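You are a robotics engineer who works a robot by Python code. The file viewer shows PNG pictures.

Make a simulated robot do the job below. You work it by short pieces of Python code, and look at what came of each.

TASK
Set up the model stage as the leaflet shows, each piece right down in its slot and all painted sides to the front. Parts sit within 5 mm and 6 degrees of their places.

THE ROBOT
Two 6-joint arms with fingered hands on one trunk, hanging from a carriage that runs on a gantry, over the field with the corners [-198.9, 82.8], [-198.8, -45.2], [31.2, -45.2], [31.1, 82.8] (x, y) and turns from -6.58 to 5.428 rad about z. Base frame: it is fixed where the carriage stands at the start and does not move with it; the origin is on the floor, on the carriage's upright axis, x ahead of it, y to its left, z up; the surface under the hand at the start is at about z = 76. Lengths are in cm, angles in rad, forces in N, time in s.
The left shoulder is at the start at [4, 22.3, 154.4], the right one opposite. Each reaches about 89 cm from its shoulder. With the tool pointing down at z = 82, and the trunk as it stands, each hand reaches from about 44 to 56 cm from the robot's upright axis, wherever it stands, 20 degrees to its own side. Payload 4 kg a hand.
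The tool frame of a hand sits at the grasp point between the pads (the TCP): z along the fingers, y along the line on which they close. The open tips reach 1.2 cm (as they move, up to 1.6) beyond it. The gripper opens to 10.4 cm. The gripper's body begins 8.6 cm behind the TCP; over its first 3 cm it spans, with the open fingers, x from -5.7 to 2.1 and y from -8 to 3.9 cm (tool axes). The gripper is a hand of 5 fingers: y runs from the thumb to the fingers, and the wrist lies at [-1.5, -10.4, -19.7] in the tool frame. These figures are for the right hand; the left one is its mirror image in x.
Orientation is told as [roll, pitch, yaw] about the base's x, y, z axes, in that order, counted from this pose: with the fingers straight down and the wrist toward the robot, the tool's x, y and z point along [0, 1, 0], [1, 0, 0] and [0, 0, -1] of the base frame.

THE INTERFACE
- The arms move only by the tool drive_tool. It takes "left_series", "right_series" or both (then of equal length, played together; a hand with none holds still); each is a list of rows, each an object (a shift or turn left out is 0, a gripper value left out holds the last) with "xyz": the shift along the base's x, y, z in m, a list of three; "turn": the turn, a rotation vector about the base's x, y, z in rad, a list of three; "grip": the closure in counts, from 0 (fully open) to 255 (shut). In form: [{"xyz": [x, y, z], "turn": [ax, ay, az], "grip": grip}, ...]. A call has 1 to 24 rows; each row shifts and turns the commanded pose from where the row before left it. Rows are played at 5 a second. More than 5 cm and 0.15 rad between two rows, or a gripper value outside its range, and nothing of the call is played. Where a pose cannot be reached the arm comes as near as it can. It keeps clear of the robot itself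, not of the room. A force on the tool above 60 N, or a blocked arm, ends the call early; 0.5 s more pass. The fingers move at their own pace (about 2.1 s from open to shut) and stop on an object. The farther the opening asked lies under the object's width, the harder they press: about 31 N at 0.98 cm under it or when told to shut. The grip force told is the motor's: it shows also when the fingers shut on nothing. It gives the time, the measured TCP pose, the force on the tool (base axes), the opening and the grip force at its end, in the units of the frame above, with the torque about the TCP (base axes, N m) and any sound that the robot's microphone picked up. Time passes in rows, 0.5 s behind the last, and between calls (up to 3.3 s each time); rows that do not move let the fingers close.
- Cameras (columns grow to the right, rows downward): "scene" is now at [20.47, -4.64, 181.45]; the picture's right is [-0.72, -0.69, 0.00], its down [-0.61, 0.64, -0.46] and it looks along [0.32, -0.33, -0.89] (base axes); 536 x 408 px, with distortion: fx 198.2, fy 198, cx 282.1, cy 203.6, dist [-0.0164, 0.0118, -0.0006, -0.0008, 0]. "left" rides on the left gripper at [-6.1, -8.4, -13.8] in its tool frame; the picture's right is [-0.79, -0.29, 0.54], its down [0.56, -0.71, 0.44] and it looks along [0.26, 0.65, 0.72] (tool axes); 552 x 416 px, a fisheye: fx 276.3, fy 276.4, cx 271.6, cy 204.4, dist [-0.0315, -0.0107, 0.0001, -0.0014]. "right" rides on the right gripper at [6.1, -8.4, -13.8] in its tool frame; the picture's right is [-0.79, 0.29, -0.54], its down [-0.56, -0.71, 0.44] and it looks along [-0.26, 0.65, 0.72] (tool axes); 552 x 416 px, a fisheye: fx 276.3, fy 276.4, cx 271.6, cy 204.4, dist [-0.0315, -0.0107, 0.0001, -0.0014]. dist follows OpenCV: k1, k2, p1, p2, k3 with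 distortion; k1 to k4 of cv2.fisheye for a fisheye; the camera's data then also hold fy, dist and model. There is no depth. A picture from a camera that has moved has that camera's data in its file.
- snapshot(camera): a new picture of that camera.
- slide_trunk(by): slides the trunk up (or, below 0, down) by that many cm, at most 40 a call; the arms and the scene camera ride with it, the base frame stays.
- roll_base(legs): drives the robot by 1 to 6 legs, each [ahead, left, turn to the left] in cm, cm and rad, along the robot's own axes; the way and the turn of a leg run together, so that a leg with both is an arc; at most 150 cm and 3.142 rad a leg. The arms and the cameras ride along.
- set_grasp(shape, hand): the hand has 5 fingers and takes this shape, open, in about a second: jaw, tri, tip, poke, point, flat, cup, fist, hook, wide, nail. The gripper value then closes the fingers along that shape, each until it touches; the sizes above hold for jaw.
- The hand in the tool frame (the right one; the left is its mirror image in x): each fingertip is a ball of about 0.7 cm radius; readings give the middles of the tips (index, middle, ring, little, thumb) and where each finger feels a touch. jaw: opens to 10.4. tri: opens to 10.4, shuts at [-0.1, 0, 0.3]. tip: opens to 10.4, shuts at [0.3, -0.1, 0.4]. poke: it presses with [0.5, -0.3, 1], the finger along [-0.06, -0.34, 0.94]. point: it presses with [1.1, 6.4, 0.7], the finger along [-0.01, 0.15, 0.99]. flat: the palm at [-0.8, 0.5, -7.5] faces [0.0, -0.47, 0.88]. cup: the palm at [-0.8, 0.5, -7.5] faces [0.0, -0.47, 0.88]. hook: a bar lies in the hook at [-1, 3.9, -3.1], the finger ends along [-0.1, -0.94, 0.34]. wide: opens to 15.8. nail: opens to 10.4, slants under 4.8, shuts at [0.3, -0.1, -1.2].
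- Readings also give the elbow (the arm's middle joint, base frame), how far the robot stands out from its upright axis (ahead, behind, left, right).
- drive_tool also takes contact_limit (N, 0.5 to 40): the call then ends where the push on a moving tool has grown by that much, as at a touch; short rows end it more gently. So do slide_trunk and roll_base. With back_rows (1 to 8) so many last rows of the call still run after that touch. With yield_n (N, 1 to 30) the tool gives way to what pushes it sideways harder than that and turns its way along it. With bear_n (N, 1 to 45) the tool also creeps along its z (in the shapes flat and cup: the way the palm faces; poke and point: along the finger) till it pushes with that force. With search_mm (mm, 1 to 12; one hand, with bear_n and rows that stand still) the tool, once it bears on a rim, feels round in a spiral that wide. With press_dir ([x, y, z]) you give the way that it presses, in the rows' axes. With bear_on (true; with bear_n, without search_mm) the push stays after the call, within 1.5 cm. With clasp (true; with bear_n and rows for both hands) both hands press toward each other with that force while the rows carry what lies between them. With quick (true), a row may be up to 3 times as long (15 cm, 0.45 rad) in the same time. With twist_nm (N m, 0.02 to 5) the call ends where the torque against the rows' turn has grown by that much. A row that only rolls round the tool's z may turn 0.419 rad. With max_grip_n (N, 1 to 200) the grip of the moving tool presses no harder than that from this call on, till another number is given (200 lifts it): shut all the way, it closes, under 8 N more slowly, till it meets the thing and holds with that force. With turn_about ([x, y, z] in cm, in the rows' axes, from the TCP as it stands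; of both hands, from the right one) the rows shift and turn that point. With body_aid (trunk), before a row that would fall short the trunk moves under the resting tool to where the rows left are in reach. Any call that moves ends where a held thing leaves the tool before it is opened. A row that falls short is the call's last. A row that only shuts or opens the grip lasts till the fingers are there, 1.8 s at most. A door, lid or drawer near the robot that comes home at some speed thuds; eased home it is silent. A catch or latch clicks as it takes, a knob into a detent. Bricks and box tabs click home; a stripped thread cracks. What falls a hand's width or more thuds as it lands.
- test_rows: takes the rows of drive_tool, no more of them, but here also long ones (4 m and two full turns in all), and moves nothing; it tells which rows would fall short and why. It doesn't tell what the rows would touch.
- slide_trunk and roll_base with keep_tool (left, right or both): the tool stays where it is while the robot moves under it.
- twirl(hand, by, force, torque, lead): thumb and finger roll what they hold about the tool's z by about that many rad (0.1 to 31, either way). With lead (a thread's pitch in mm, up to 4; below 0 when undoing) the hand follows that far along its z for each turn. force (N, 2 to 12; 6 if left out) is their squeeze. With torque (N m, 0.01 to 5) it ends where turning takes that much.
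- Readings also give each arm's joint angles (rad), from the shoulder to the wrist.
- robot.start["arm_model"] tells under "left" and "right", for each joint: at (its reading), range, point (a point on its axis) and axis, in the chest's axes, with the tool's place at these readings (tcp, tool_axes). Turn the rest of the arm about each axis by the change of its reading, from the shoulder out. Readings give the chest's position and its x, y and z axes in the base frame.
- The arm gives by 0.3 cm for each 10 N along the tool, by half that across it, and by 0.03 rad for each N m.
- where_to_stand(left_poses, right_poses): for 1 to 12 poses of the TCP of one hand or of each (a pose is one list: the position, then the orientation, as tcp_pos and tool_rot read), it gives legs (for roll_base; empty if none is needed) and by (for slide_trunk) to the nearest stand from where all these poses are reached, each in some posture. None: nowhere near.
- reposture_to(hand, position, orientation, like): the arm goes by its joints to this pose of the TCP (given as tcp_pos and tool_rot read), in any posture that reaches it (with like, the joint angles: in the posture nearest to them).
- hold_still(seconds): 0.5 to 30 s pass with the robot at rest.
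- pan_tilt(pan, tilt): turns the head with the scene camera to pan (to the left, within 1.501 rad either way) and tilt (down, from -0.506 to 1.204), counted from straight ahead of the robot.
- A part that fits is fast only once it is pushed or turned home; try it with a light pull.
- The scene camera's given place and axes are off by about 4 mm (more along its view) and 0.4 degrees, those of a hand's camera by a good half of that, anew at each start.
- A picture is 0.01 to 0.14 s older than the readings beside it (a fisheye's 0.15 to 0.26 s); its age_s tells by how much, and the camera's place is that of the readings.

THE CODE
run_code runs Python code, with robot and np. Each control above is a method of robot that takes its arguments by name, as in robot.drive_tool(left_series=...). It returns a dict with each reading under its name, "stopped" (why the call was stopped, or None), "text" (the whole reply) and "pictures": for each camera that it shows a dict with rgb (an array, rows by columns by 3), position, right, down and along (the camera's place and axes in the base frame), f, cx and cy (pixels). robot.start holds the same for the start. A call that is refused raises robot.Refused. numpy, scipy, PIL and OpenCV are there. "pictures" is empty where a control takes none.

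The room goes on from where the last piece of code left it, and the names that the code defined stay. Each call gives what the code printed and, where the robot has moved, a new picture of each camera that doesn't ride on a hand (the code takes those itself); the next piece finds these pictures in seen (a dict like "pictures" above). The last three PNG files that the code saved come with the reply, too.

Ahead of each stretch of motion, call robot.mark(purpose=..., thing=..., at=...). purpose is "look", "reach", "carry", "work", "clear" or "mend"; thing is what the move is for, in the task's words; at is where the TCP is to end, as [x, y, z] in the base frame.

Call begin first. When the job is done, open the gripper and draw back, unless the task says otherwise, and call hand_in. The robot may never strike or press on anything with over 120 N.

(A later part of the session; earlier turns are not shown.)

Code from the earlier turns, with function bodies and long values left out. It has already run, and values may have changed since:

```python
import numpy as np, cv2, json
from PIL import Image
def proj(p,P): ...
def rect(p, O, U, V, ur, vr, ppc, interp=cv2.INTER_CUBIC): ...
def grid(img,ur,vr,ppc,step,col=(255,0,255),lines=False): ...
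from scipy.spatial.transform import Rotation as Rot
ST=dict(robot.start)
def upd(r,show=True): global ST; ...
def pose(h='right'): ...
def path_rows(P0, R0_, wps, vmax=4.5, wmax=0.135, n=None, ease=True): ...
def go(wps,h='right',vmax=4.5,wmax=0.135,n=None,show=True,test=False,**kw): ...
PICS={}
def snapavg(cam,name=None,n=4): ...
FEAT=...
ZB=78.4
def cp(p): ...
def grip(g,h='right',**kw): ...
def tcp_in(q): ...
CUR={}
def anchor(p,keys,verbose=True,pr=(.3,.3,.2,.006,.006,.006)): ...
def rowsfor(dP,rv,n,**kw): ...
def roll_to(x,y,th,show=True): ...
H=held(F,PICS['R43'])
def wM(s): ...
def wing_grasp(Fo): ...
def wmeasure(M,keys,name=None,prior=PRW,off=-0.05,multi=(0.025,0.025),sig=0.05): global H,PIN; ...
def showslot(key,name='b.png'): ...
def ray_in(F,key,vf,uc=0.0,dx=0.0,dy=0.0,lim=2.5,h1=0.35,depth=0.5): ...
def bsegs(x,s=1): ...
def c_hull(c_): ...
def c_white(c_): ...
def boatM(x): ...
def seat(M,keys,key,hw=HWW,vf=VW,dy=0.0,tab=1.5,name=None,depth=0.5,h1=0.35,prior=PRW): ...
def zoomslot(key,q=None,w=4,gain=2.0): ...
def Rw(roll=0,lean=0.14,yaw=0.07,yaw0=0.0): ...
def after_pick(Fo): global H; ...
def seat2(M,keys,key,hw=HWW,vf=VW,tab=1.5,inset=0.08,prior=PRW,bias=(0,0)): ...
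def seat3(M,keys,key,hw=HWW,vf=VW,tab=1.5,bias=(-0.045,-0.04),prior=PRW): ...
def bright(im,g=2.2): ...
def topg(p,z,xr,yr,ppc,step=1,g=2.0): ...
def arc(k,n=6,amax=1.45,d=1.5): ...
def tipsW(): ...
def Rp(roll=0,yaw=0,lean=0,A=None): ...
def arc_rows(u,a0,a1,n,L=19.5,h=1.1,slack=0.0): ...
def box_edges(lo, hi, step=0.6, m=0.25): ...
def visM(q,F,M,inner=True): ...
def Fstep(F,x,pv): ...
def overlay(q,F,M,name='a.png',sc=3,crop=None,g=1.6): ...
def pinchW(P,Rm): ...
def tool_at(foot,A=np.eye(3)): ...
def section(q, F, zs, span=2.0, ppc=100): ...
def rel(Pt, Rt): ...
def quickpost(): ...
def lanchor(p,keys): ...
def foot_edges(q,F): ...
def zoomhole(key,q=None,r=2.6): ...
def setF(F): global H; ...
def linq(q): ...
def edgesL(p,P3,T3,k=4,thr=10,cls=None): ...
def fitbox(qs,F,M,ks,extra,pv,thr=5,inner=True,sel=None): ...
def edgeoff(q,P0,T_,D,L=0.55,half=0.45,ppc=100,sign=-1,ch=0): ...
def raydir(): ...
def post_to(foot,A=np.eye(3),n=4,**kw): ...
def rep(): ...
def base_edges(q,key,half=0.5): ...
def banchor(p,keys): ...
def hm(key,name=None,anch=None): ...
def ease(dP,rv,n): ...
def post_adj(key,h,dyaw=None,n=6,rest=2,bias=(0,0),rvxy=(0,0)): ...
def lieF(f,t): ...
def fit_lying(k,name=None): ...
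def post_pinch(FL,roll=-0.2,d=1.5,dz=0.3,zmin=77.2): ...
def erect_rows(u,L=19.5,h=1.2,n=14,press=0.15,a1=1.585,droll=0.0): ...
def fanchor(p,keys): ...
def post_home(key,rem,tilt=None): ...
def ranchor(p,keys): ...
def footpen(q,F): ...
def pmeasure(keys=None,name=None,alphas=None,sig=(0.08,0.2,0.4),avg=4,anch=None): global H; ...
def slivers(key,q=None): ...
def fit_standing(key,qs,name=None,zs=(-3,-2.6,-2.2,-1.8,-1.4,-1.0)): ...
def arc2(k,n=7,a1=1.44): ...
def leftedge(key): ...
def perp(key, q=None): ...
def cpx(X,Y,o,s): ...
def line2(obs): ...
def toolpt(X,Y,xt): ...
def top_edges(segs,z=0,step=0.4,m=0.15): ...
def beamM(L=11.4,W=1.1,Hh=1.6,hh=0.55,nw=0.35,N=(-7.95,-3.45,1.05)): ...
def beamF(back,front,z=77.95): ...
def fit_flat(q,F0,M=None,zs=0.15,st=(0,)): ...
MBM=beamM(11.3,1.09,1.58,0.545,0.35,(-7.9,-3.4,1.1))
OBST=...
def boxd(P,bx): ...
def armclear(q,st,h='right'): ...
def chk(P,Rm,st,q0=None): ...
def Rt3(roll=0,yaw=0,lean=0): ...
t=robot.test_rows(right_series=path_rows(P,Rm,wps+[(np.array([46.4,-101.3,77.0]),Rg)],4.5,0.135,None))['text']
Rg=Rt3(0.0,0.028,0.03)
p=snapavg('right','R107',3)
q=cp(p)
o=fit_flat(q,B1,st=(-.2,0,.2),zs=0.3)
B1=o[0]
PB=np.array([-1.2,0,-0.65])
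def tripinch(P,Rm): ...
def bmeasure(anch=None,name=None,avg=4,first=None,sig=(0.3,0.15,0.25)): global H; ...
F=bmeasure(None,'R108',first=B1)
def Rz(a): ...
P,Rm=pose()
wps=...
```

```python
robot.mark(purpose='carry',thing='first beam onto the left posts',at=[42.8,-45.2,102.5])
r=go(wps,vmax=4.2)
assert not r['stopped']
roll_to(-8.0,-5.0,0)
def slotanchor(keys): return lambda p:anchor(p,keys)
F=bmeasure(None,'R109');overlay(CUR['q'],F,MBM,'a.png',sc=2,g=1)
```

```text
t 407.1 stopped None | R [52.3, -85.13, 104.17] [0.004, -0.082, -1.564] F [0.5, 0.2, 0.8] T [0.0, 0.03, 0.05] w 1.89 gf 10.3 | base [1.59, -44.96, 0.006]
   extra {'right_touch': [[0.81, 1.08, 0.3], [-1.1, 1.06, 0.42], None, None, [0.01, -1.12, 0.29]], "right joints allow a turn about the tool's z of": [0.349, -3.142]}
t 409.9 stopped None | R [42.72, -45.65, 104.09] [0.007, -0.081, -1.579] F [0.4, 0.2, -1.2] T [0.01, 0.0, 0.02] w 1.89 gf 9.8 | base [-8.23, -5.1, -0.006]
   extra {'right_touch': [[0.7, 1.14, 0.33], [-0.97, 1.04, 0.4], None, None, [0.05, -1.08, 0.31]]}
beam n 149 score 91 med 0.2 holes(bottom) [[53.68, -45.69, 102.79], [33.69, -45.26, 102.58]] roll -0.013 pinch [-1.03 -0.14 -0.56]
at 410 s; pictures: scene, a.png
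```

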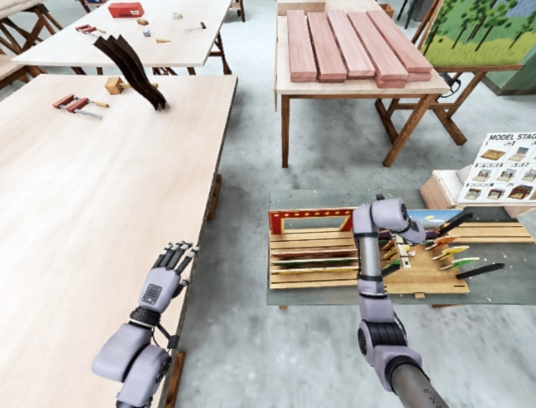

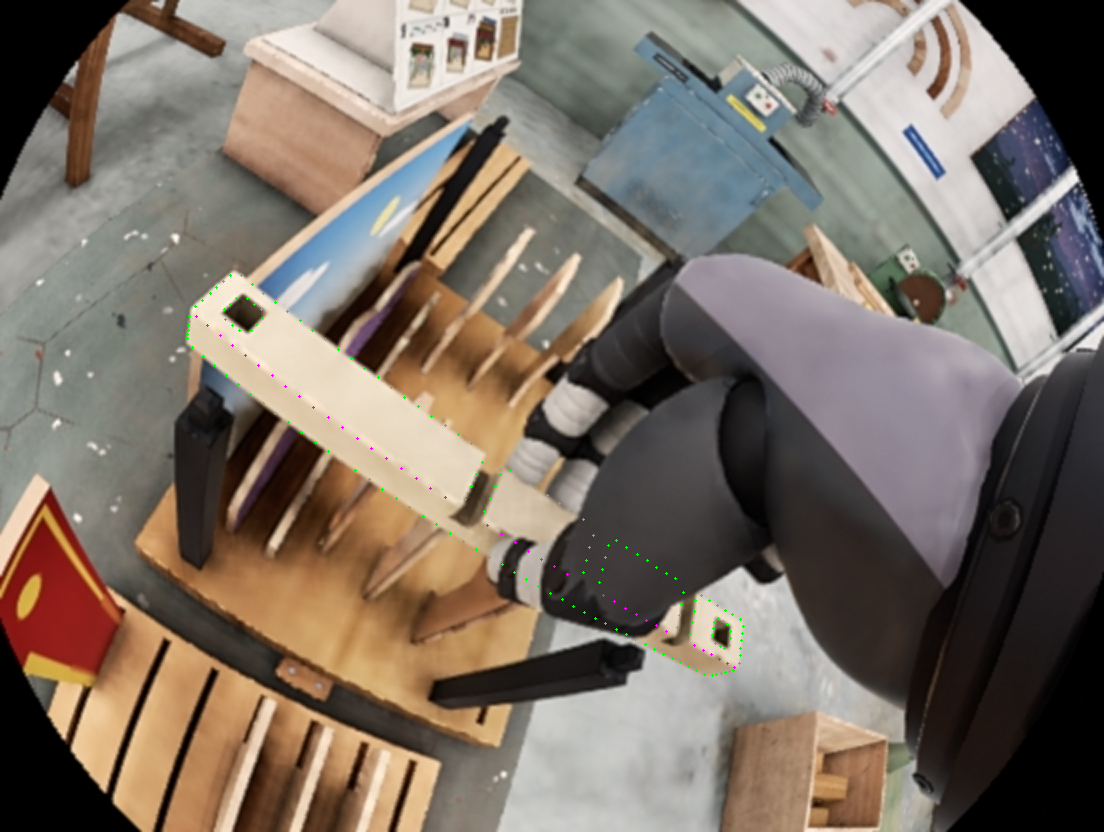

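```python
ZS=ZB-2+21
def postM(key):
    x,y=FEAT[key][:2];M=box_edges([x-.9,y-.9,ZB],[x+.9,y+.9,ZS],0.7);e=M[abs(M[:,5])<0.5]
    T_=box_edges([x-.5,y-.5,ZS],[x+.5,y+.5,ZS+1.15],m=0.2);T_=T_[abs(T_[:,5])>0.5]
    return np.vstack([M,e[e[:,2]>90],T_,T_])
def camT(q,F):
    # the stage appears at F: move the camera so that it is at the identity
    q=dict(q);A=F[1].T;q['position']=A@(q['position']-F[0])
    for k in('right','down','along'): q[k]=A@np.array(q[k])
    return q
def occl(q,P,F,half=(11.6,1.45,1.9)):
    # points hidden by the held beam
    o=F[1].T@(q['position']-F[0]);d=(P-q['position'])@F[1];lo=np.array([-half[0],-half[1],-half[2]]);hi=np.array([half[0],half[1],0.3])
    t0=(lo-o)/d;t1=(hi-o)/d;a=np.minimum(t0,t1).max(1);b_=np.maximum(t0,t1).min(1);return (a<b_)&(a<1)
def postanchor(keys,verbose=True,hide=True,extraM=None):
    M=np.vstack([postM(k) for k in keys]+([extraM] if extraM is not None else []))
    def f(p):
        q=cp(p);C=q['position'];P,Rm=p['tcp'];Fb=(P+Rm@H[0],Rm@H[1])
        extra=lambda G_:np.r_[(G_[0]+G_[1]@C-C)/0.3,Rot.from_matrix(G_[1]).as_rotvec()/0.008]
        sel=(lambda q_,P_,M_:~occl(q_,P_,Fb)) if hide else None
        o=max((fitbox([q],(np.array(d,float),np.eye(3)),M,(5,3,2,2),extra,C,thr=3,sel=sel) for d in[(0,0,0),(.3,0,0),(-.3,0,0),(0,.3,0),(0,-.3,0)]),key=lambda o:o[1])
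        G_=o[0];q2=camT(q,G_)
        if verbose: print('posts n',o[3],'score',round(o[1]),'med',round(float(o[2]),2),'cam shift',(q2['position']-C).round(2),'mrad',(Rot.from_matrix(G_[1]).as_rotvec()*1000).round(1))
        return q2
    return f
def tenon_fit(q,key,hide=None):
    x,y=FEAT[key][:2];M=postM(key);C=np.array([x,y,ZB])
    extra=lambda G_:np.r_[(G_[0]+G_[1]@C-C)/np.array([.06,.06,.03]),Rot.from_matrix(G_[1]).as_rotvec()/np.array([.01,.01,.03])]
    sel=(lambda q_,P_,M_:~occl(q_,P_,hide)) if hide else None
    G_=fitbox([q],(np.zeros(3),np.eye(3)),M,(3,2,2),extra,C,thr=3,sel=sel)[0];return G_[0]+G_[1]@np.array([x,y,ZS+1.3])
AL=postanchor(['hBL','hFL'])
F=bmeasure(AL,'R110');q=CUR['q']
print([tenon_fit(q,k,F).round(2) for k in('hBL','hFL')])
overlay(q,(np.zeros(3),np.eye(3)),np.vstack([postM('hBL'),postM('hFL'),postM('hBR')]),'a.png',sc=4,crop=(70,50,340,370),g=2)
```

```text
posts n 298 score 162 med 0.25 cam shift [-0.02 -0.28 -0.17] mrad [-2.8 -0.9 11.4]
beam n 149 score 90 med 0.2 holes(bottom) [[53.54, -45.98, 102.59], [33.56, -45.32, 102.39]] roll -0.011 pinch [-1.03 -0.14 -0.56]
[array([ 53.88, -45.21,  99.87]), array([ 33.88, -45.2 ,  99.86])]
at 410 s; pictures: a.png
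```

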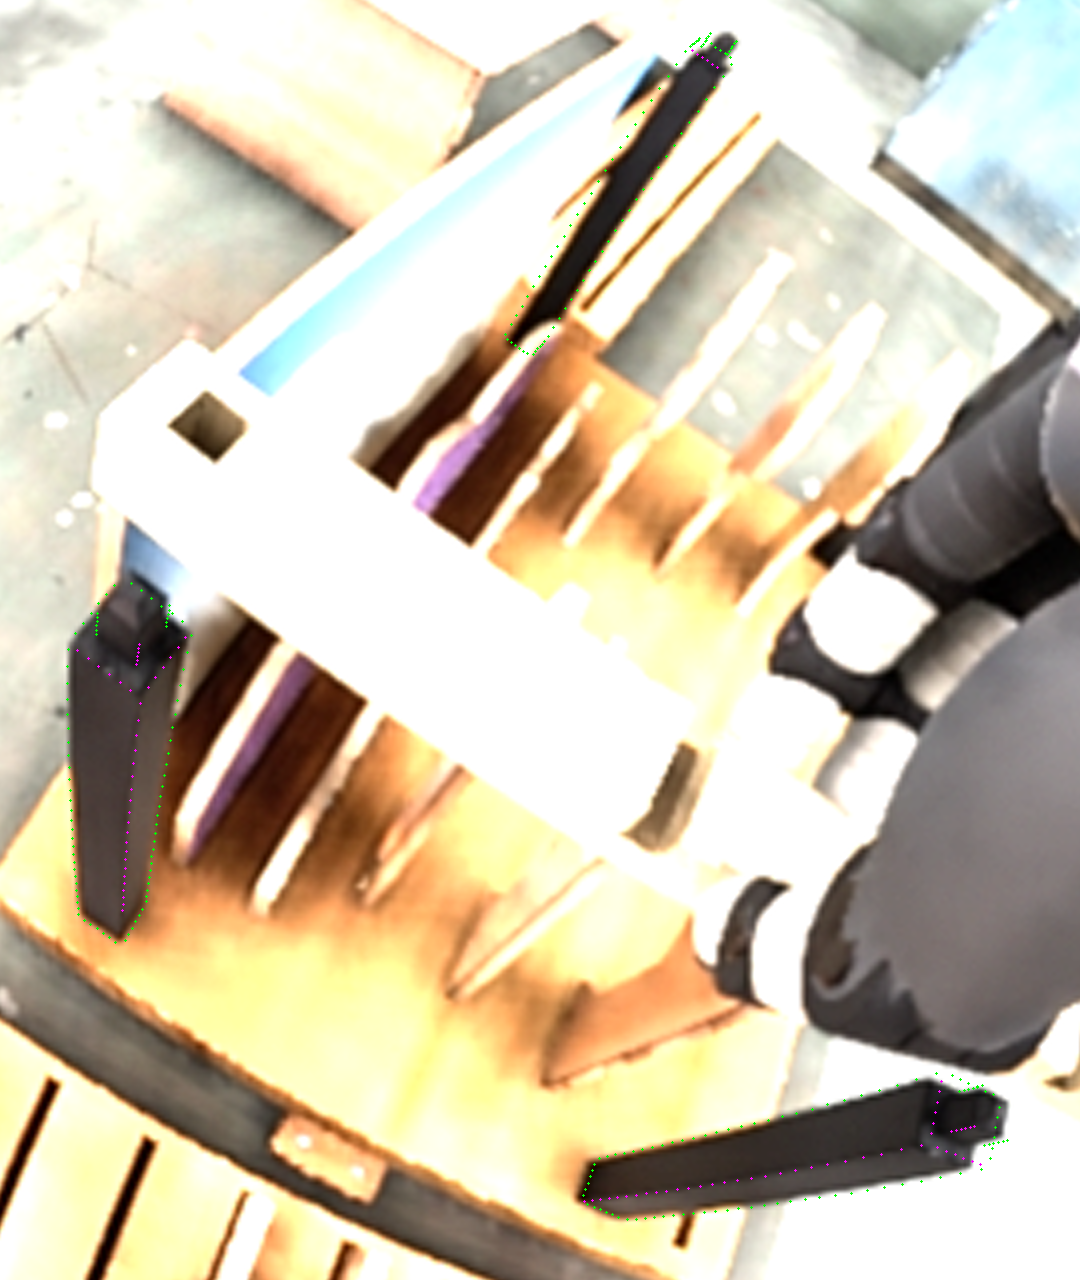

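```python
def beam_goal(side,zb):
    a,b_=np.array(FEAT['hB'+side][:2]),np.array(FEAT['hF'+side][:2]);return beamF(a,b_,zb+1.6)
def move_held(Ft,n=5,rest=0,**kw):
    F=CUR['F'];dR=Ft[1]@F[1].T;rv=Rot.from_matrix(dR).as_rotvec();dP=Ft[0]+dR@(CUR['P']-F[0])-CUR['P']
    return upd(robot.drive_tool(right_series=ease(dP,rv,n)+[{}]*rest,**kw))
robot.mark(purpose='work',thing='first beam onto the left tenons',at=[42.8,-45.2,99.9])
move_held(beam_goal('L',100.55),5,1)
F=bmeasure(AL,'R111');q=CUR['q']
print([tenon_fit(q,k,F).round(2) for k in('hBL','hFL')])
def over2(q,F,keys,name,crop,sc=4,g=1.3):
    im=cv2.resize(bright(q['rgb'],g),None,fx=sc,fy=sc,interpolation=cv2.INTER_CUBIC)
    for F_,M,col in((F,MBM,(255,0,0)),((np.zeros(3),np.eye(3)),np.vstack([postM(k) for k in keys]),(0,255,0))):
        P,T_,sil,inn=visM(q,F_,M)
        for uv_ in proj(q,P[sil|inn]): cv2.circle(im,tuple(((uv_+0.5)*sc-0.5).round().astype(int).tolist()),1,col,-1)
    Image.fromarray(im[crop[1]*sc:crop[3]*sc,crop[0]*sc:crop[2]*sc]).save(name)
over2(q,F,['hBL','hFL'],'a.png',(80,125,385,370))
```

```text
t 411.2 stopped None | R [43.02, -45.19, 102.17] [-0.005, -0.072, -1.545] F [-0.1, -0.4, -0.4] T [-0.02, -0.04, -0.04] w 1.89 gf 10.1 | base [-8.24, -5.06, -0.006]
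   extra {'right_touch': [[0.72, 1.14, 0.37], [-0.97, 1.17, 0.38], None, None, [0.03, -1.05, 0.35]], "right joints allow a turn about the tool's z of": [0.349, -3.142]}
posts n 190 score 113 med 0.25 cam shift [0.1  0.   0.31] mrad [-3.8 -3.2  5.4]
beam n 151 score 95 med 0.19 holes(bottom) [[53.88, -44.98, 101.03], [33.88, -45.08, 101.09]] roll -0.002 pinch [-0.93  0.01 -0.57]
[array([ 53.94, -45.23,  99.89]), array([ 33.87, -45.18,  99.89])]
at 411 s; pictures: scene, a.png
```

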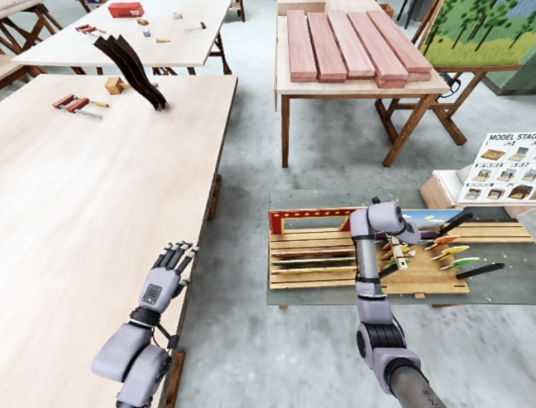

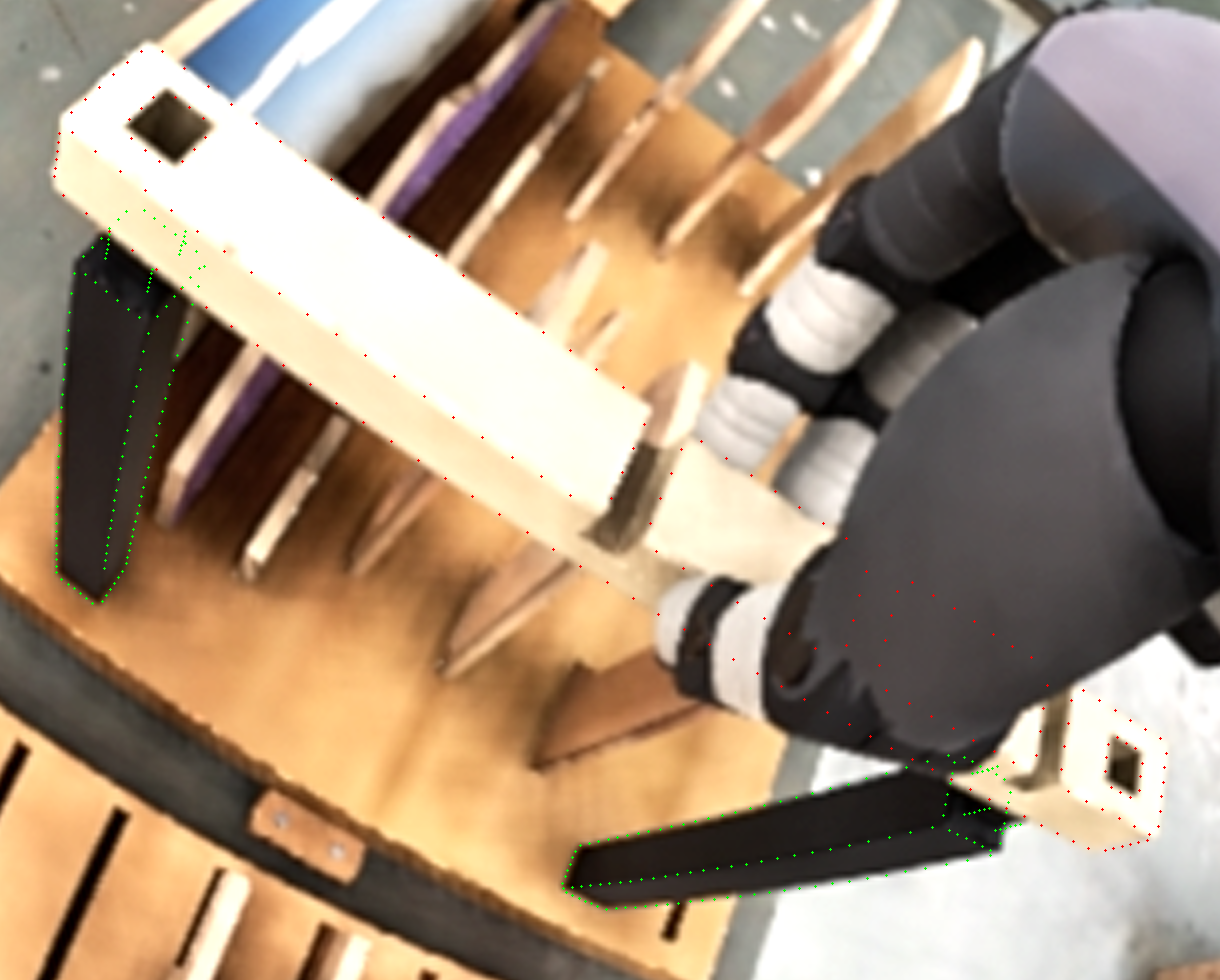

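```python
def postanchor2(keys,c0,rv0,sg=(0.12,0.12,0.1),hide=True,extraM=None):
    M=np.vstack([postM(k) for k in keys]+([extraM] if extraM is not None else []))
    def f(p):
        q=cp(p);C=q['position'];P,Rm=p['tcp'];Fb=(P+Rm@H[0],Rm@H[1]);A0=Rot.from_rotvec(np.array(rv0)/1000).as_matrix()
        extra=lambda G_:np.r_[(G_[1].T@(C-G_[0])-C-c0)/np.array(sg),(Rot.from_matrix(G_[1]).as_rotvec()-np.array(rv0)/1000)/0.004]
        sel=(lambda q_,P_,M_:~occl(q_,P_,Fb,(11.5,1.25,1.75))) if hide else None
        o=max((fitbox([q],(C-A0@(C+c0+d),A0),M,(3,2,2),extra,C,thr=2.5,sel=sel) for d in[(0,0,0),(.15,0,0),(-.15,0,0),(0,.15,0),(0,-.15,0)]),key=lambda o:o[1])
        G_=o[0];q2=camT(q,G_);print('posts n',o[3],'score',round(o[1]),'med',round(float(o[2]),2),'cam shift',(q2['position']-C).round(2),'mrad',(Rot.from_matrix(G_[1]).as_rotvec()*1000).round(1))
        return q2
    return f
AL2=postanchor2(['hBL','hFL'],np.array([-0.02,-0.28,-0.17]),[-2.8,-0.9,11.4])
F=bmeasure(AL2,'R111');q=CUR['q']
over2(q,F,['hBL','hFL'],'a.png',(85,130,150,230),9,2.2);over2(q,F,['hBL','hFL'],'b.png',(285,280,385,355),9,2.2)
```

```text
posts n 225 score 124 med 0.24 cam shift [ 0.1  -0.08  0.07] mrad [-4.5  0.  10.1]
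beam n 151 score 97 med 0.18 holes(bottom) [[53.88, -45.07, 100.79], [33.88, -45.08, 100.79]] roll -0.004 pinch [-0.93  0.01 -0.57]
at 411 s; pictures: a.png, b.png
```

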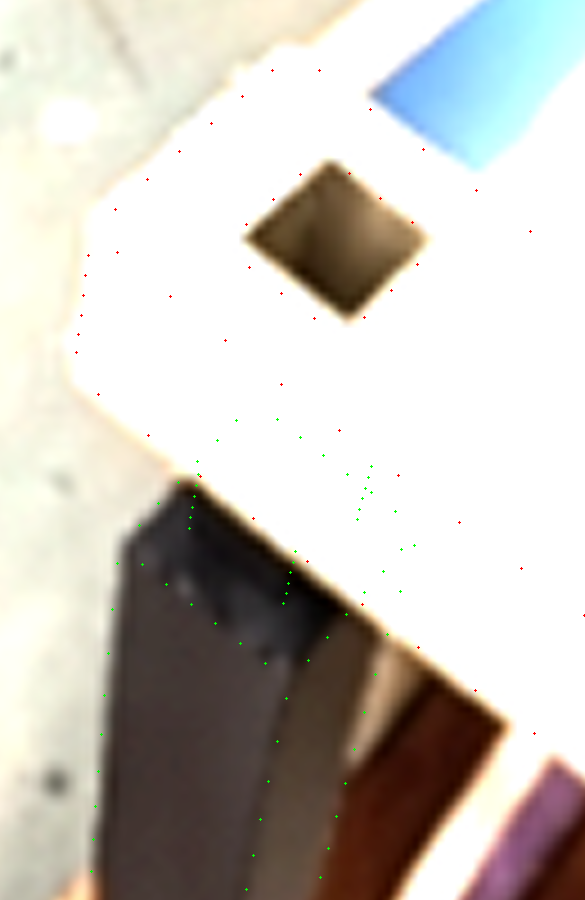

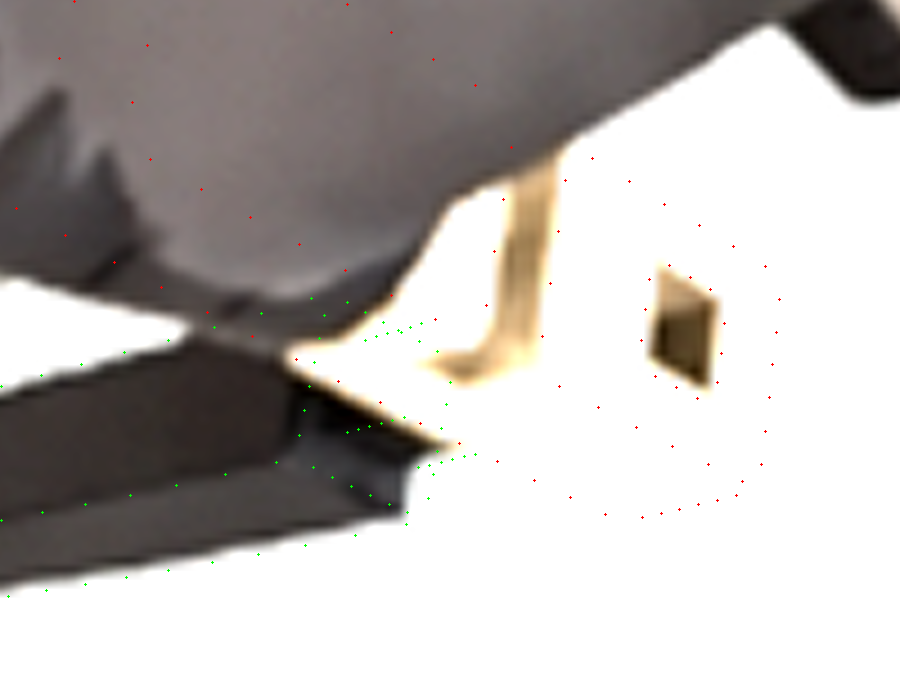

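```python
z0=pose()[0][2]
upd(robot.drive_tool(right_series=rowsfor([0,-0.09,-0.5],[0,0,0],2)+rowsfor([0,0,-2.1],[0,0,0],9),contact_limit=4))
print('down',z0-pose()[0][2])
F=bmeasure(AL2,'R112');q=CUR['q']
over2(q,F,['hBL','hFL'],'a.png',(80,125,385,370),g=1.0)
```

```text
t 414.1 stopped stopped in row 11 (right hand): the force on the tool changed by as much as was asked; the commanded pose now lies on the row's line, as far along as the tool got | R [43.0, -45.44, 100.25] [-0.005, -0.072, -1.545] F [0.0, 1.1, 1.2] T [0.05, -0.01, -0.01] w 1.64 gf 10.1 | base [-8.24, -5.06, -0.006]
   extra {'right_touch': [[0.64, 1.05, 0.23], [-1.0, 1.08, 0.35], None, None, [-0.08, -1.16, 0.26]], "right joints allow a turn about the tool's z of": [0.524, -3.142], 'stopped in row 11 (right hand)': "the force on the tool changed by as much as was asked; the commanded pose now lies on the row's line, as far along as the tool got"}
down 1.9200000000000017
posts n 195 score 104 med 0.23 cam shift [ 0.25 -0.18  0.26] mrad [-4.5  1.9 13. ]
beam n 152 score 94 med 0.17 holes(bottom) [[53.89, -45.2, 98.91], [33.89, -45.16, 98.96]] roll -0.02 pinch [-0.87 -0.23 -0.47]
at 414 s; pictures: scene, a.png
```

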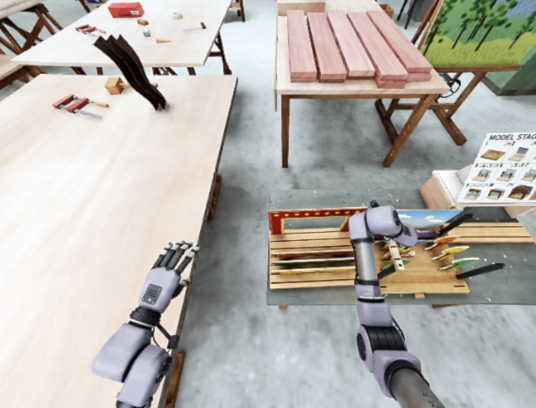

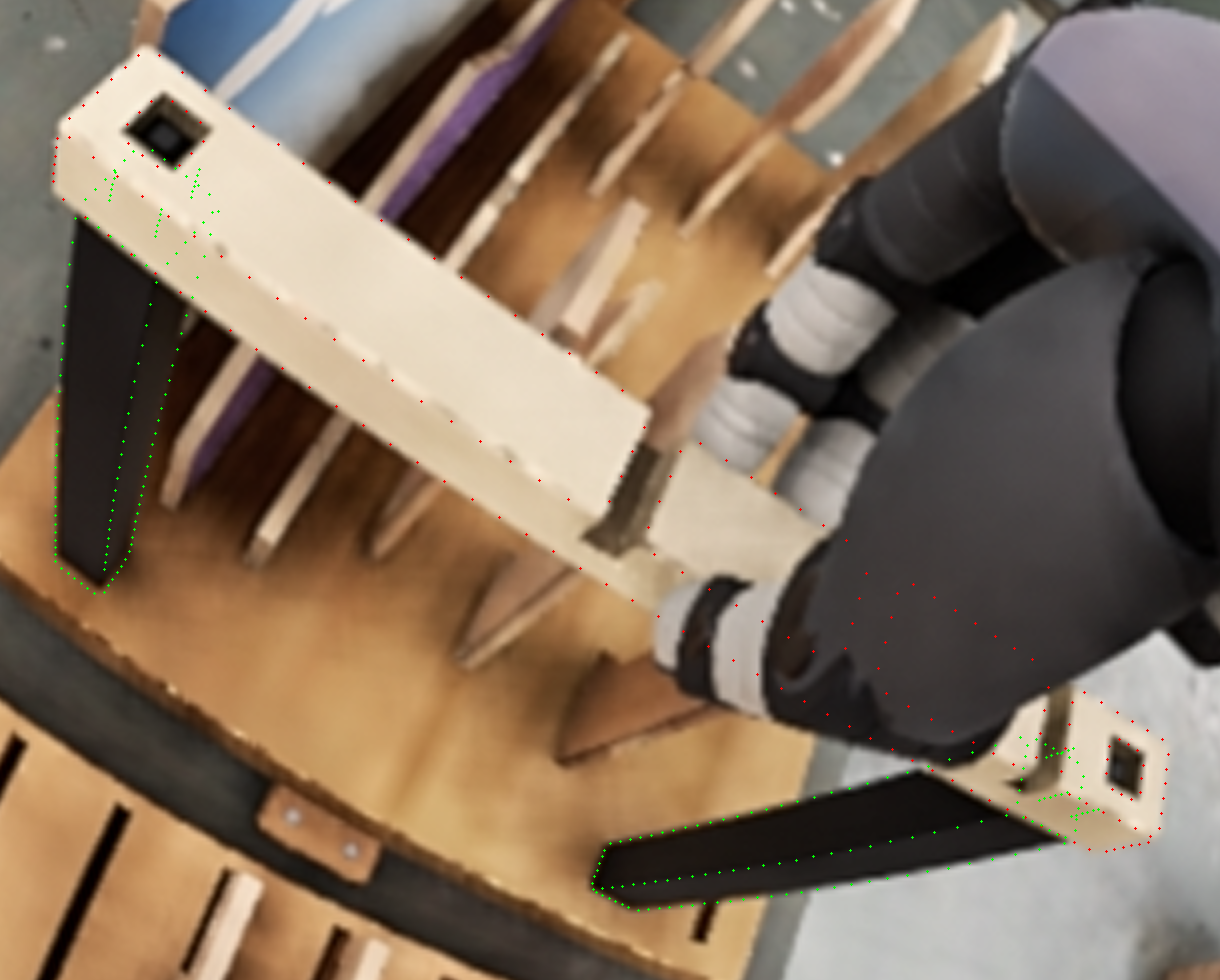

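```python
def edge_line(names):
    # front bottom edge of the stand's plate, from its outline in several pictures
    out=[]
    for k in names:
        q=cp(k);ys=np.arange(-112,-91.9,4.0);C=q['position'];v=np.array([63.4-C[0],0,90.15-C[2]]);v/=np.linalg.norm(v);D=np.array([-v[2],0,v[0]])
        im=rect(q,[63.4,-102,90.15],[0,-1,0],D,(-12,12),(-2,3),30);out.append(grid(im,(90,114),(-2,3),30,1));print(k,C.round(1),D.round(2))
    Image.fromarray(np.vstack(out)).save('a.png')
edge_line(['R108','R106','R97','R93','R60','R76'])
```

```text
R108 [ 36.5 -95.5  91.2] [0.04 0.   1.  ]
R106 [ 37.1 -95.6  96.4] [0.23 0.   0.97]
R97 [ 31.  -84.8 106.2] [0.44 0.   0.9 ]
R93 [ 46.7 -68.9 111.4] [0.79 0.   0.62]
R60 [  47.6 -108.1  109.9] [0.78 0.   0.63]
R76 [ 44.1 -70.8 112.5] [0.76 0.   0.65]
at 414 s; pictures: a.png
```

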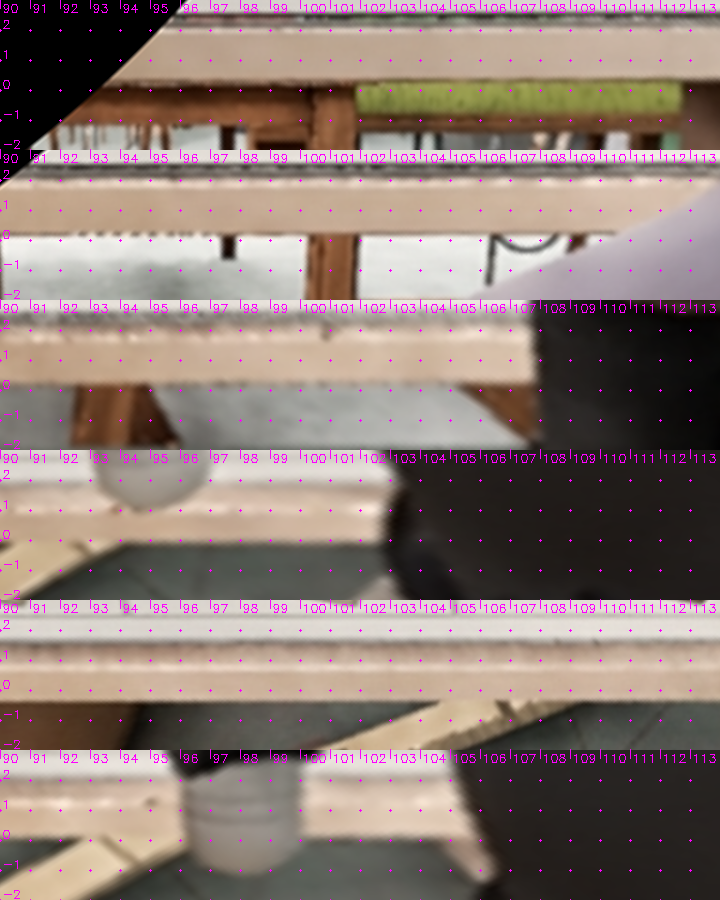

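```python
OBST['plate']=([63.0,-129,90.4],[84,-82.5,92.2]);OBST['rack']=([50.3,-125.5,76],[60.8,-86,78.35]);OBST['leaf1']=([64.5,-129,92],[84,-82.5,100])
def caps(a,b_,ra,rb=None,n=5):
    t=np.linspace(0,1,n)[:,None];rb=ra if rb is None else rb;return np.c_[np.array(a)*(1-t)+np.array(b_)*t,ra+(rb-ra)*t]
def hand_model(shape='tri',yt=2.2):
    G=[]
    prof={1.8:[(4.3,-7.8),(2.4,-9.5),(-0.2,-11.2),(-2.4,-12.4),(-4.7,-13.8)],0:[(4.6,-7.8),(3.2,-9.5),(0.8,-11.3),(-1.5,-12.7),(-3.4,-13.9)],-2:[(4.4,-8),(3.2,-9.6),(0.9,-11.4),(-1.4,-12.8),(-3.2,-14)],
          -4:[(3.9,-7.8),(2.5,-9.5),(0.2,-11.2),(-2,-12.5),(-4,-13.8)],-5.7:[(3.0,-7.3),(1.5,-9.2),(-1,-10.8),(-3.5,-12.3),(-6,-12.6),(-7,-11),(-4,-7.5)]}
    for x,pr in prof.items():
        for a,b_ in zip(pr[:-1],pr[1:]): G.append(('back',caps((x,*a),(x,*b_),0.0,n=4)))
    G.append(('flange',caps((-1.5,-6.9,-15),(-1.5,-8.3,-17),3.8)));G.append(('wrist',caps((-4,-10.4,-19.7),(1,-10.4,-19.7),5.5)))
    G.append(('cam',caps((6.3,-8.9,-14.4),(6.6,-9.8,-15.4),2.6)))
    def finger(x,y,xt): return [('fing',caps((xt,y,0.4),((x+xt)/2,min(y+2.2,6.4),-1.5),0.72,0.8)),('fing',caps(((x+xt)/2,min(y+2.2,6.4),-1.5),(x,min(3.7+(y-0.7)*0.45,6.3),-3.6),0.85)),('fing',caps((x,min(3.7+(y-0.7)*0.45,6.3),-3.6),(x,3.0,-7.6),0.95))]
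    def curled(x,dz): return [('curl',caps((x,2.8,-7.8+dz),(x,2.6,-3.6+dz),0.9)),('curl',caps((x,2.6,-3.6+dz),(x,0.3,-3.7+dz),0.85)),('curl',caps((x,0.3,-3.7+dz),(x,-0.5,-5.5+dz),0.75))]
    G+=finger(1.1,6.4 if shape=='point' else yt,1.1 if shape=='point' else 0.7)
    G+=finger(-1,yt,-1) if shape=='tri' else curled(-1,0.2)
    G+=curled(-2.9,-0.2)+curled(-4.8,-0.9)
    if shape=='point': G+=[('thumb',caps((0.5,-1.5,-2.5),(0,-3.6,-6),1.0,1.7))]
    else: G+=[('thumb',caps((0,-yt,0.3),(0,-yt-1.0,-2),0.72,1.0)),('thumb',caps((0,-yt-1.0,-2),(0,-3.8,-6),1.0,1.7))]
    G+=[('thumb',caps((0,-3.8,-6),(-0.5,-3,-9.5),1.7,2.0))]
    return np.vstack([g for _,g in G]),np.concatenate([[n]*len(g) for n,g in G])
def hand_clear(P,Rm,hm_,skip=('table',),top=3):
    S,nm=hm_;W=np.array(P)+S[:,:3]@Rm.T;out=[]
    for k,bx in OBST.items():
        lo,hi=np.array(bx[0]),np.array(bx[1]);d=boxd(W,bx);ins=d==0;d[ins]=-np.minimum(W[ins]-lo,hi-W[ins]).min(1);d=d-S[:,3]
        for n_ in set(nm):
            if k in skip and n_ in('fing','thumb'): continue
            out.append((round(float(d[nm==n_].min()),1),str(n_),k))
    return sorted(out)[:top]
HT=hand_model('tri',2.2);HP=hand_model('tip',2.2);HPT=hand_model('point')
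A2=np.array([69.0,-97.7]);U2=np.array([0.463,-0.886])
print('direct')
for psi in(0.48,0.7):
  for ro in(-0.6,-0.75,-0.9,-1.0):
    Rm=Rt3(ro,psi,0.05);m=np.r_[A2+U2*0.8,77.25];print(psi,ro,hand_clear(m-Rm@[0.3,0,0.35],Rm,HP))
print('after a push')
for th in(-0.45,-0.7,-1.0):
  u=np.array([np.cos(th),np.sin(th)]);x_end=61.3+1.1*abs(u[1])
  for d in(2.2,3.5):
    for ro in(-0.45,-0.6):
        Rm=Rt3(ro,th+np.pi/2,0.05);m=np.r_[x_end+u[0]*d,-104,77.35]
        print(th,d,ro,hand_clear(m-Rm@[-0.1,0,0.35],Rm,HT,top=2),'lifted',hand_clear(m+[-0.4,0,2.4]-Rm@[-0.1,0,0.35],Rm,HT,top=1))
```

```text
direct
0.48 -0.6 [(-0.3, 'back', 'plate'), (0.4, 'flange', 'plate'), (1.3, 'back', 'leaf1')]
0.48 -0.75 [(0.1, 'back', 'plate'), (1.4, 'flange', 'plate'), (2.0, 'curl', 'plate')]
0.48 -0.9 [(0.0, 'cam', 'rack'), (1.1, 'back', 'plate'), (2.0, 'cam', 'table')]
0.48 -1.0 [(-1.5, 'cam', 'rack'), (0.5, 'cam', 'table'), (1.7, 'thumb', 'rack')]
0.7 -0.6 [(-0.3, 'back', 'plate'), (0.6, 'flange', 'plate'), (1.3, 'back', 'leaf1')]
0.7 -0.75 [(0.1, 'back', 'plate'), (2.0, 'curl', 'plate'), (2.0, 'flange', 'plate')]
0.7 -0.9 [(0.0, 'cam', 'rack'), (1.2, 'back', 'plate'), (1.9, 'thumb', 'rack')]
0.7 -1.0 [(-1.5, 'cam', 'rack'), (0.5, 'cam', 'table'), (1.4, 'thumb', 'rack')]
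after a push
-0.45 2.2 -0.45 [(-0.1, 'thumb', 'rack'), (0.6, 'back', 'plate')] lifted [(-0.8, 'back', 'plate')]
-0.45 2.2 -0.6 [(-0.3, 'thumb', 'rack'), (1.6, 'back', 'plate')] lifted [(-0.6, 'curl', 'plate')]
-0.45 3.5 -0.45 [(-0.0, 'back', 'plate'), (0.9, 'thumb', 'rack')] lifted [(-0.9, 'back', 'plate')]
-0.45 3.5 -0.6 [(0.5, 'thumb', 'rack'), (0.9, 'back', 'plate')] lifted [(-0.6, 'curl', 'plate')]
-0.7 2.2 -0.45 [(-0.5, 'thumb', 'rack'), (0.9, 'back', 'plate')] lifted [(-0.7, 'curl', 'plate')]
-0.7 2.2 -0.6 [(-0.7, 'thumb', 'rack'), (1.6, 'back', 'plate')] lifted [(-0.6, 'curl', 'plate')]
-0.7 3.5 -0.45 [(0.2, 'thumb', 'rack'), (0.4, 'back', 'plate')] lifted [(-0.9, 'back', 'plate')]
-0.7 3.5 -0.6 [(-0.1, 'thumb', 'rack'), (1.2, 'back', 'plate')] lifted [(-0.6, 'curl', 'plate')]
-1.0 2.2 -0.45 [(-0.9, 'thumb', 'rack'), (1.2, 'back', 'plate')] lifted [(-0.7, 'curl', 'plate')]
-1.0 2.2 -0.6 [(-1.0, 'thumb', 'rack'), (1.6, 'back', 'plate')] lifted [(-0.6, 'curl', 'plate')]
-1.0 3.5 -0.45 [(-0.5, 'thumb', 'rack'), (0.9, 'back', 'plate')] lifted [(-0.8, 'back', 'plate')]
-1.0 3.5 -0.6 [(-0.7, 'thumb', 'rack'), (1.4, 'back', 'plate')] lifted [(-0.6, 'curl', 'plate')]
at 414 s; pictures: none, as the robot has not moved
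```

```python
PMt=np.array([0.32,-0.05,0.37])
def tipose(m,ro,psi,le): Rm=Rp(ro,psi,le);return np.array(m,float)-Rm@PMt,Rm
m2=np.r_[A2+U2*0.7,77.3]
res=[]
for psi in(0.4,0.48,0.6,0.7):
  for le in(0,0.08,0.16):
    for ro in(-0.7,-0.76,-0.82,-0.88):
        c=hand_clear(*tipose(m2,ro,psi,le),HP,top=3);res.append((c[0][0],psi,le,ro,c))
for r_ in sorted(res,reverse=True)[:8]: print(r_)
for cz in(141,137):
    print(cz,[(x,)+chk(*tipose(m2,-0.82,0.55,0.08),[x,-44.8,cz,0])[:2] for x in(0,5,10,15,20)])
    print('   out',[(x,)+chk(*tipose([57,-99,79.5],-0.7,1.0,0.05),[x,-44.8,cz,0])[:2] for x in(0,5,10,15,20)])
    print('   end',[(x,)+chk(*tipose([45.5,-99,79.3],-0.4,1.35,0.0),[x,-44.8,cz,0])[:2] for x in(-10,-5,0,5,10,15)])
    print('   regrasp',[(x,)+chk([55,-101,79.5],Rt3(0,1.35),[x,-44.8,cz,0])[:2] for x in(-5,0,5,10,15,20)])
```

```text
(1.3, 0.7, 0.16, -0.7, [(1.3, 'back', 'plate'), (1.3, 'cam', 'rack'), (1.5, 'curl', 'plate')])
(1.3, 0.6, 0.16, -0.7, [(1.3, 'back', 'plate'), (1.3, 'cam', 'rack'), (1.5, 'curl', 'plate')])
(1.3, 0.48, 0.16, -0.7, [(1.3, 'back', 'plate'), (1.3, 'cam', 'rack'), (1.5, 'curl', 'plate')])
(1.3, 0.4, 0.16, -0.7, [(1.3, 'back', 'plate'), (1.3, 'cam', 'rack'), (1.5, 'curl', 'plate')])
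(1.0, 0.7, 0.08, -0.76, [(1.0, 'back', 'plate'), (1.1, 'cam', 'rack'), (1.7, 'curl', 'plate')])
(1.0, 0.6, 0.08, -0.76, [(1.0, 'back', 'plate'), (1.1, 'cam', 'rack'), (1.7, 'curl', 'plate')])
(1.0, 0.48, 0.08, -0.76, [(1.0, 'back', 'plate'), (1.1, 'cam', 'rack'), (1.7, 'curl', 'plate')])
(1.0, 0.4, 0.08, -0.76, [(1.0, 'back', 'plate'), (1.1, 'cam', 'rack'), (1.3, 'wrist', 'BR')])
141 [(0, -7.32, (1.9, 'fore', 'FR')), (5, -5.08, (1.6, 'wrist', 'BR')), (10, -2.27, (2.3, 'wrist', 'BR')), (15, 0.14, (1.6, 'fore', 'FR')), (20, 0.71, (-1.1, 'fore', 'FR'))]
   out [(0, -1.72, (8.3, 'fore', 'FR')), (5, 0.72, (8.6, 'fore', 'FR')), (10, 1.4, (8.9, 'flange', 'rack')), (15, 1.74, (8.9, 'flange', 'rack')), (20, 1.73, (8.9, 'flange', 'rack'))]
   end [(-10, -5.1, (13.8, 'fore', 'FR')), (-5, -2.76, (13.8, 'flange', 'table')), (0, -0.66, (12.6, 'flange', 'table')), (5, 1.08, (12.2, 'flange', 'table')), (10, 1.54, (12.2, 'flange', 'table')), (15, 1.81, (12.2, 'flange', 'table'))]
   regrasp [(-5, -13.26, (13.2, 'fore', 'FR')), (0, -10.56, (12.0, 'wrist', 'leaf1')), (5, -8.04, (9.4, 'wrist', 'leaf1')), (10, -5.71, (7.1, 'wrist', 'leaf1')), (15, -3.58, (5.3, 'wrist', 'leaf1')), (20, -1.67, (3.9, 'wrist', 'leaf1'))]
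137 [(0, -4.63, (0.7, 'fore', 'FR')), (5, -1.61, (1.3, 'fore', 'FR')), (10, 0.22, (-1.5, 'fore', 'FR')), (15, 0.22, (-3.5, 'fore', 'FR')), (20, -0.94, (-2.7, 'fore', 'FR'))]
   out [(0, 0.86, (8.3, 'fore', 'FR')), (5, 1.59, (8.9, 'flange', 'rack')), (10, 1.7, (8.9, 'flange', 'rack')), (15, 1.44, (8.9, 'flange', 'rack')), (20, 1.35, (8.9, 'flange', 'rack'))]
   end [(-10, -3.11, (13.7, 'fore', 'FR')), (-5, -0.72, (12.6, 'flange', 'table')), (0, 1.18, (12.2, 'flange', 'table')), (5, 1.71, (12.2, 'flange', 'table')), (10, 2.03, (12.2, 'flange', 'table')), (15, 2.22, (12.2, 'flange', 'table'))]
   regrasp [(-5, -11.58, (12.2, 'fore', 'FR')), (0, -8.85, (10.5, 'wrist', 'leaf1')), (5, -6.28, (8.0, 'wrist', 'leaf1')), (10, -3.89, (5.8, 'wrist', 'leaf1')), (15, -1.71, (4.1, 'wrist', 'leaf1')), (20, 0.62, (3.0, 'wrist', 'leaf1'))]
at 414 s; pictures: none, as the robot has not moved
```

```python
res=[]
for psi in(0.55,0.7,0.85):
  for hd in(-0.4,-0.2,0,0.2,0.4):
    for cz in(147,144,141,138):
      for x in(8,12,16,20,24):
        o=chk(*tipose(m2,-0.72,psi,0.14),[x,-44.8,cz,hd],q0=[0.3,0.5,0,0.8,0.3,-0.7,-0.5])
        if o[0]>0.5: res.append((o[1][0],o[0],psi,hd,cz,x,o[1][1:],o[2].round(2).tolist()))
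for psi in(0.55,0.7,0.85):
    for r_ in sorted([r_ for r_ in res if r_[2]==psi],reverse=True)[:7]: print(r_)
print('regrasp')
for psi in(1.0,1.2):
  for ro in(0,-0.2,-0.35):
    print(psi,ro,[(x,chk([54,-97,79.5],Rt3(ro,psi),[x,-44.8,141,0])[0]) for x in(5,10,15,20)])
print('place')
for ro in(0,-0.2,-0.35):
  for cz in(141,147):
    print(ro,cz,[(x,chk([42.7,-80.8,101],Rt3(ro,-np.pi/2),[x,-44.8,cz,0],q0=[0.2,0.1,0,1.8,-0.7,-1.8,1.1])[0]) for x in(-20,-15,-10,-5,0)])
```

```text
(1.9, 1.61, 0.55, 0.4, 138, 24, ('flange', 'plate'), [-0.69, 0.78, 0.0, 1.4, 1.74, 0.48, -1.35])
(1.9, 1.48, 0.55, 0.4, 144, 24, ('flange', 'plate'), [-0.43, 0.56, 0.0, 1.0, 1.07, 0.45, -0.89])
(1.9, 1.44, 0.55, 0.4, 141, 24, ('flange', 'plate'), [-0.57, 0.67, 0.0, 1.24, 1.47, 0.43, -1.19])
(1.9, 1.35, 0.55, 0.4, 138, 20, ('flange', 'plate'), [-0.58, 0.79, 0.0, 1.32, 1.78, 0.4, -1.4])
(1.9, 1.24, 0.55, 0.4, 144, 20, ('flange', 'plate'), [-0.3, 0.56, 0.0, 0.86, 0.91, 0.41, -0.78])
(1.9, 1.21, 0.55, 0.4, 141, 20, ('flange', 'plate'), [-0.46, 0.67, 0.0, 1.15, 1.44, 0.36, -1.18])
(1.9, 1.13, 0.55, 0.2, 144, 24, ('flange', 'plate'), [-0.19, 0.47, 0.0, 0.88, 0.55, 0.34, -0.65])
(2.3, 1.55, 0.7, 0.4, 141, 24, ('flange', 'plate'), [-0.54, 0.62, 0.0, 1.07, 0.84, 0.47, -0.67])
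(2.3, 1.46, 0.7, 0.4, 138, 24, ('flange', 'plate'), [-0.68, 0.74, 0.0, 1.3, 1.23, 0.44, -0.96])
(2.3, 1.42, 0.7, 0.4, 141, 20, ('flange', 'plate'), [-0.41, 0.61, 0.0, 0.94, 0.67, 0.44, -0.54])
(2.3, 1.33, 0.7, 0.2, 141, 24, ('flange', 'plate'), [-0.27, 0.53, 0.0, 0.93, 0.21, 0.4, -0.32])
(2.3, 1.31, 0.7, -0.2, 141, 24, ('flange', 'plate'), [0.21, 0.42, 0.0, 0.89, 1.85, -0.42, -2.34])
(2.3, 1.23, 0.7, 0.4, 138, 20, ('flange', 'plate'), [-0.56, 0.73, 0.0, 1.22, 1.15, 0.37, -0.9])
(2.3, 1.19, 0.7, 0, 141, 20, ('flange', 'plate'), [0.12, 0.57, 0.0, 0.83, 2.27, -0.37, -2.55])
(2.3, 1.76, 0.85, 0.4, 138, 24, ('flange', 'plate'), [-0.63, 0.69, 0.0, 1.09, 0.61, 0.54, -0.46])
(2.3, 1.56, 0.85, -0.2, 138, 24, ('flange', 'plate'), [0.18, 0.48, 0.0, 1.0, 1.75, -0.56, -2.23])
(2.3, 1.49, 0.85, 0, 138, 20, ('flange', 'plate'), [0.06, 0.64, 0.0, 0.97, 2.11, -0.46, -2.37])
(2.3, 1.47, 0.85, 0.4, 138, 20, ('flange', 'plate'), [-0.49, 0.68, 0.0, 0.96, 0.43, 0.52, -0.31])
(2.3, 1.45, 0.85, 0.2, 138, 24, ('flange', 'plate'), [-0.34, 0.61, 0.0, 0.95, -0.02, 0.5, -0.09])
(2.3, 1.4, 0.85, 0, 138, 24, ('flange', 'plate'), [-0.08, 0.69, 0.0, 1.09, 2.26, -0.42, -2.43])
(2.3, 1.21, 0.85, 0, 141, 24, ('flange', 'plate'), [0.03, 0.64, 0.0, 0.84, 2.35, -0.54, -2.63])
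regrasp
1.0 0 [(5, -3.39), (10, -1.13), (15, 0.99), (20, 1.57)]
1.0 -0.2 [(5, -0.97), (10, 1.11), (15, 1.68), (20, 2.03)]
1.0 -0.35 [(5, 0.79), (10, 1.54), (15, 1.96), (20, 2.24)]
1.2 0 [(5, -4.75), (10, -2.43), (15, -0.33), (20, 1.24)]
1.2 -0.2 [(5, -2.47), (10, -0.24), (15, 1.3), (20, 1.75)]
1.2 -0.35 [(5, -1.07), (10, 1.04), (15, 1.62), (20, 1.96)]
place
0 141 [(-20, 1.15), (-15, 1.49), (-10, 1.16), (-5, 0.93), (0, 0.78)]
0 147 [(-20, 0.67), (-15, 1.51), (-10, 1.75), (-5, 1.58), (0, 1.45)]
-0.2 141 [(-20, 0.26), (-15, 1.11), (-10, 0.67), (-5, 0.38), (0, 0.18)]
-0.2 147 [(-20, -0.9), (-15, 0.9), (-10, 1.31), (-5, 1.0), (0, 0.8)]
-0.35 141 [(-20, -1.44), (-15, 0.78), (-10, 0.41), (-5, 0.06), (0, -0.99)]
-0.35 147 [(-20, -3.17), (-15, 0.07), (-10, 1.07), (-5, 0.67), (0, 0.42)]
at 414 s; pictures: none, as the robot has not moved
```

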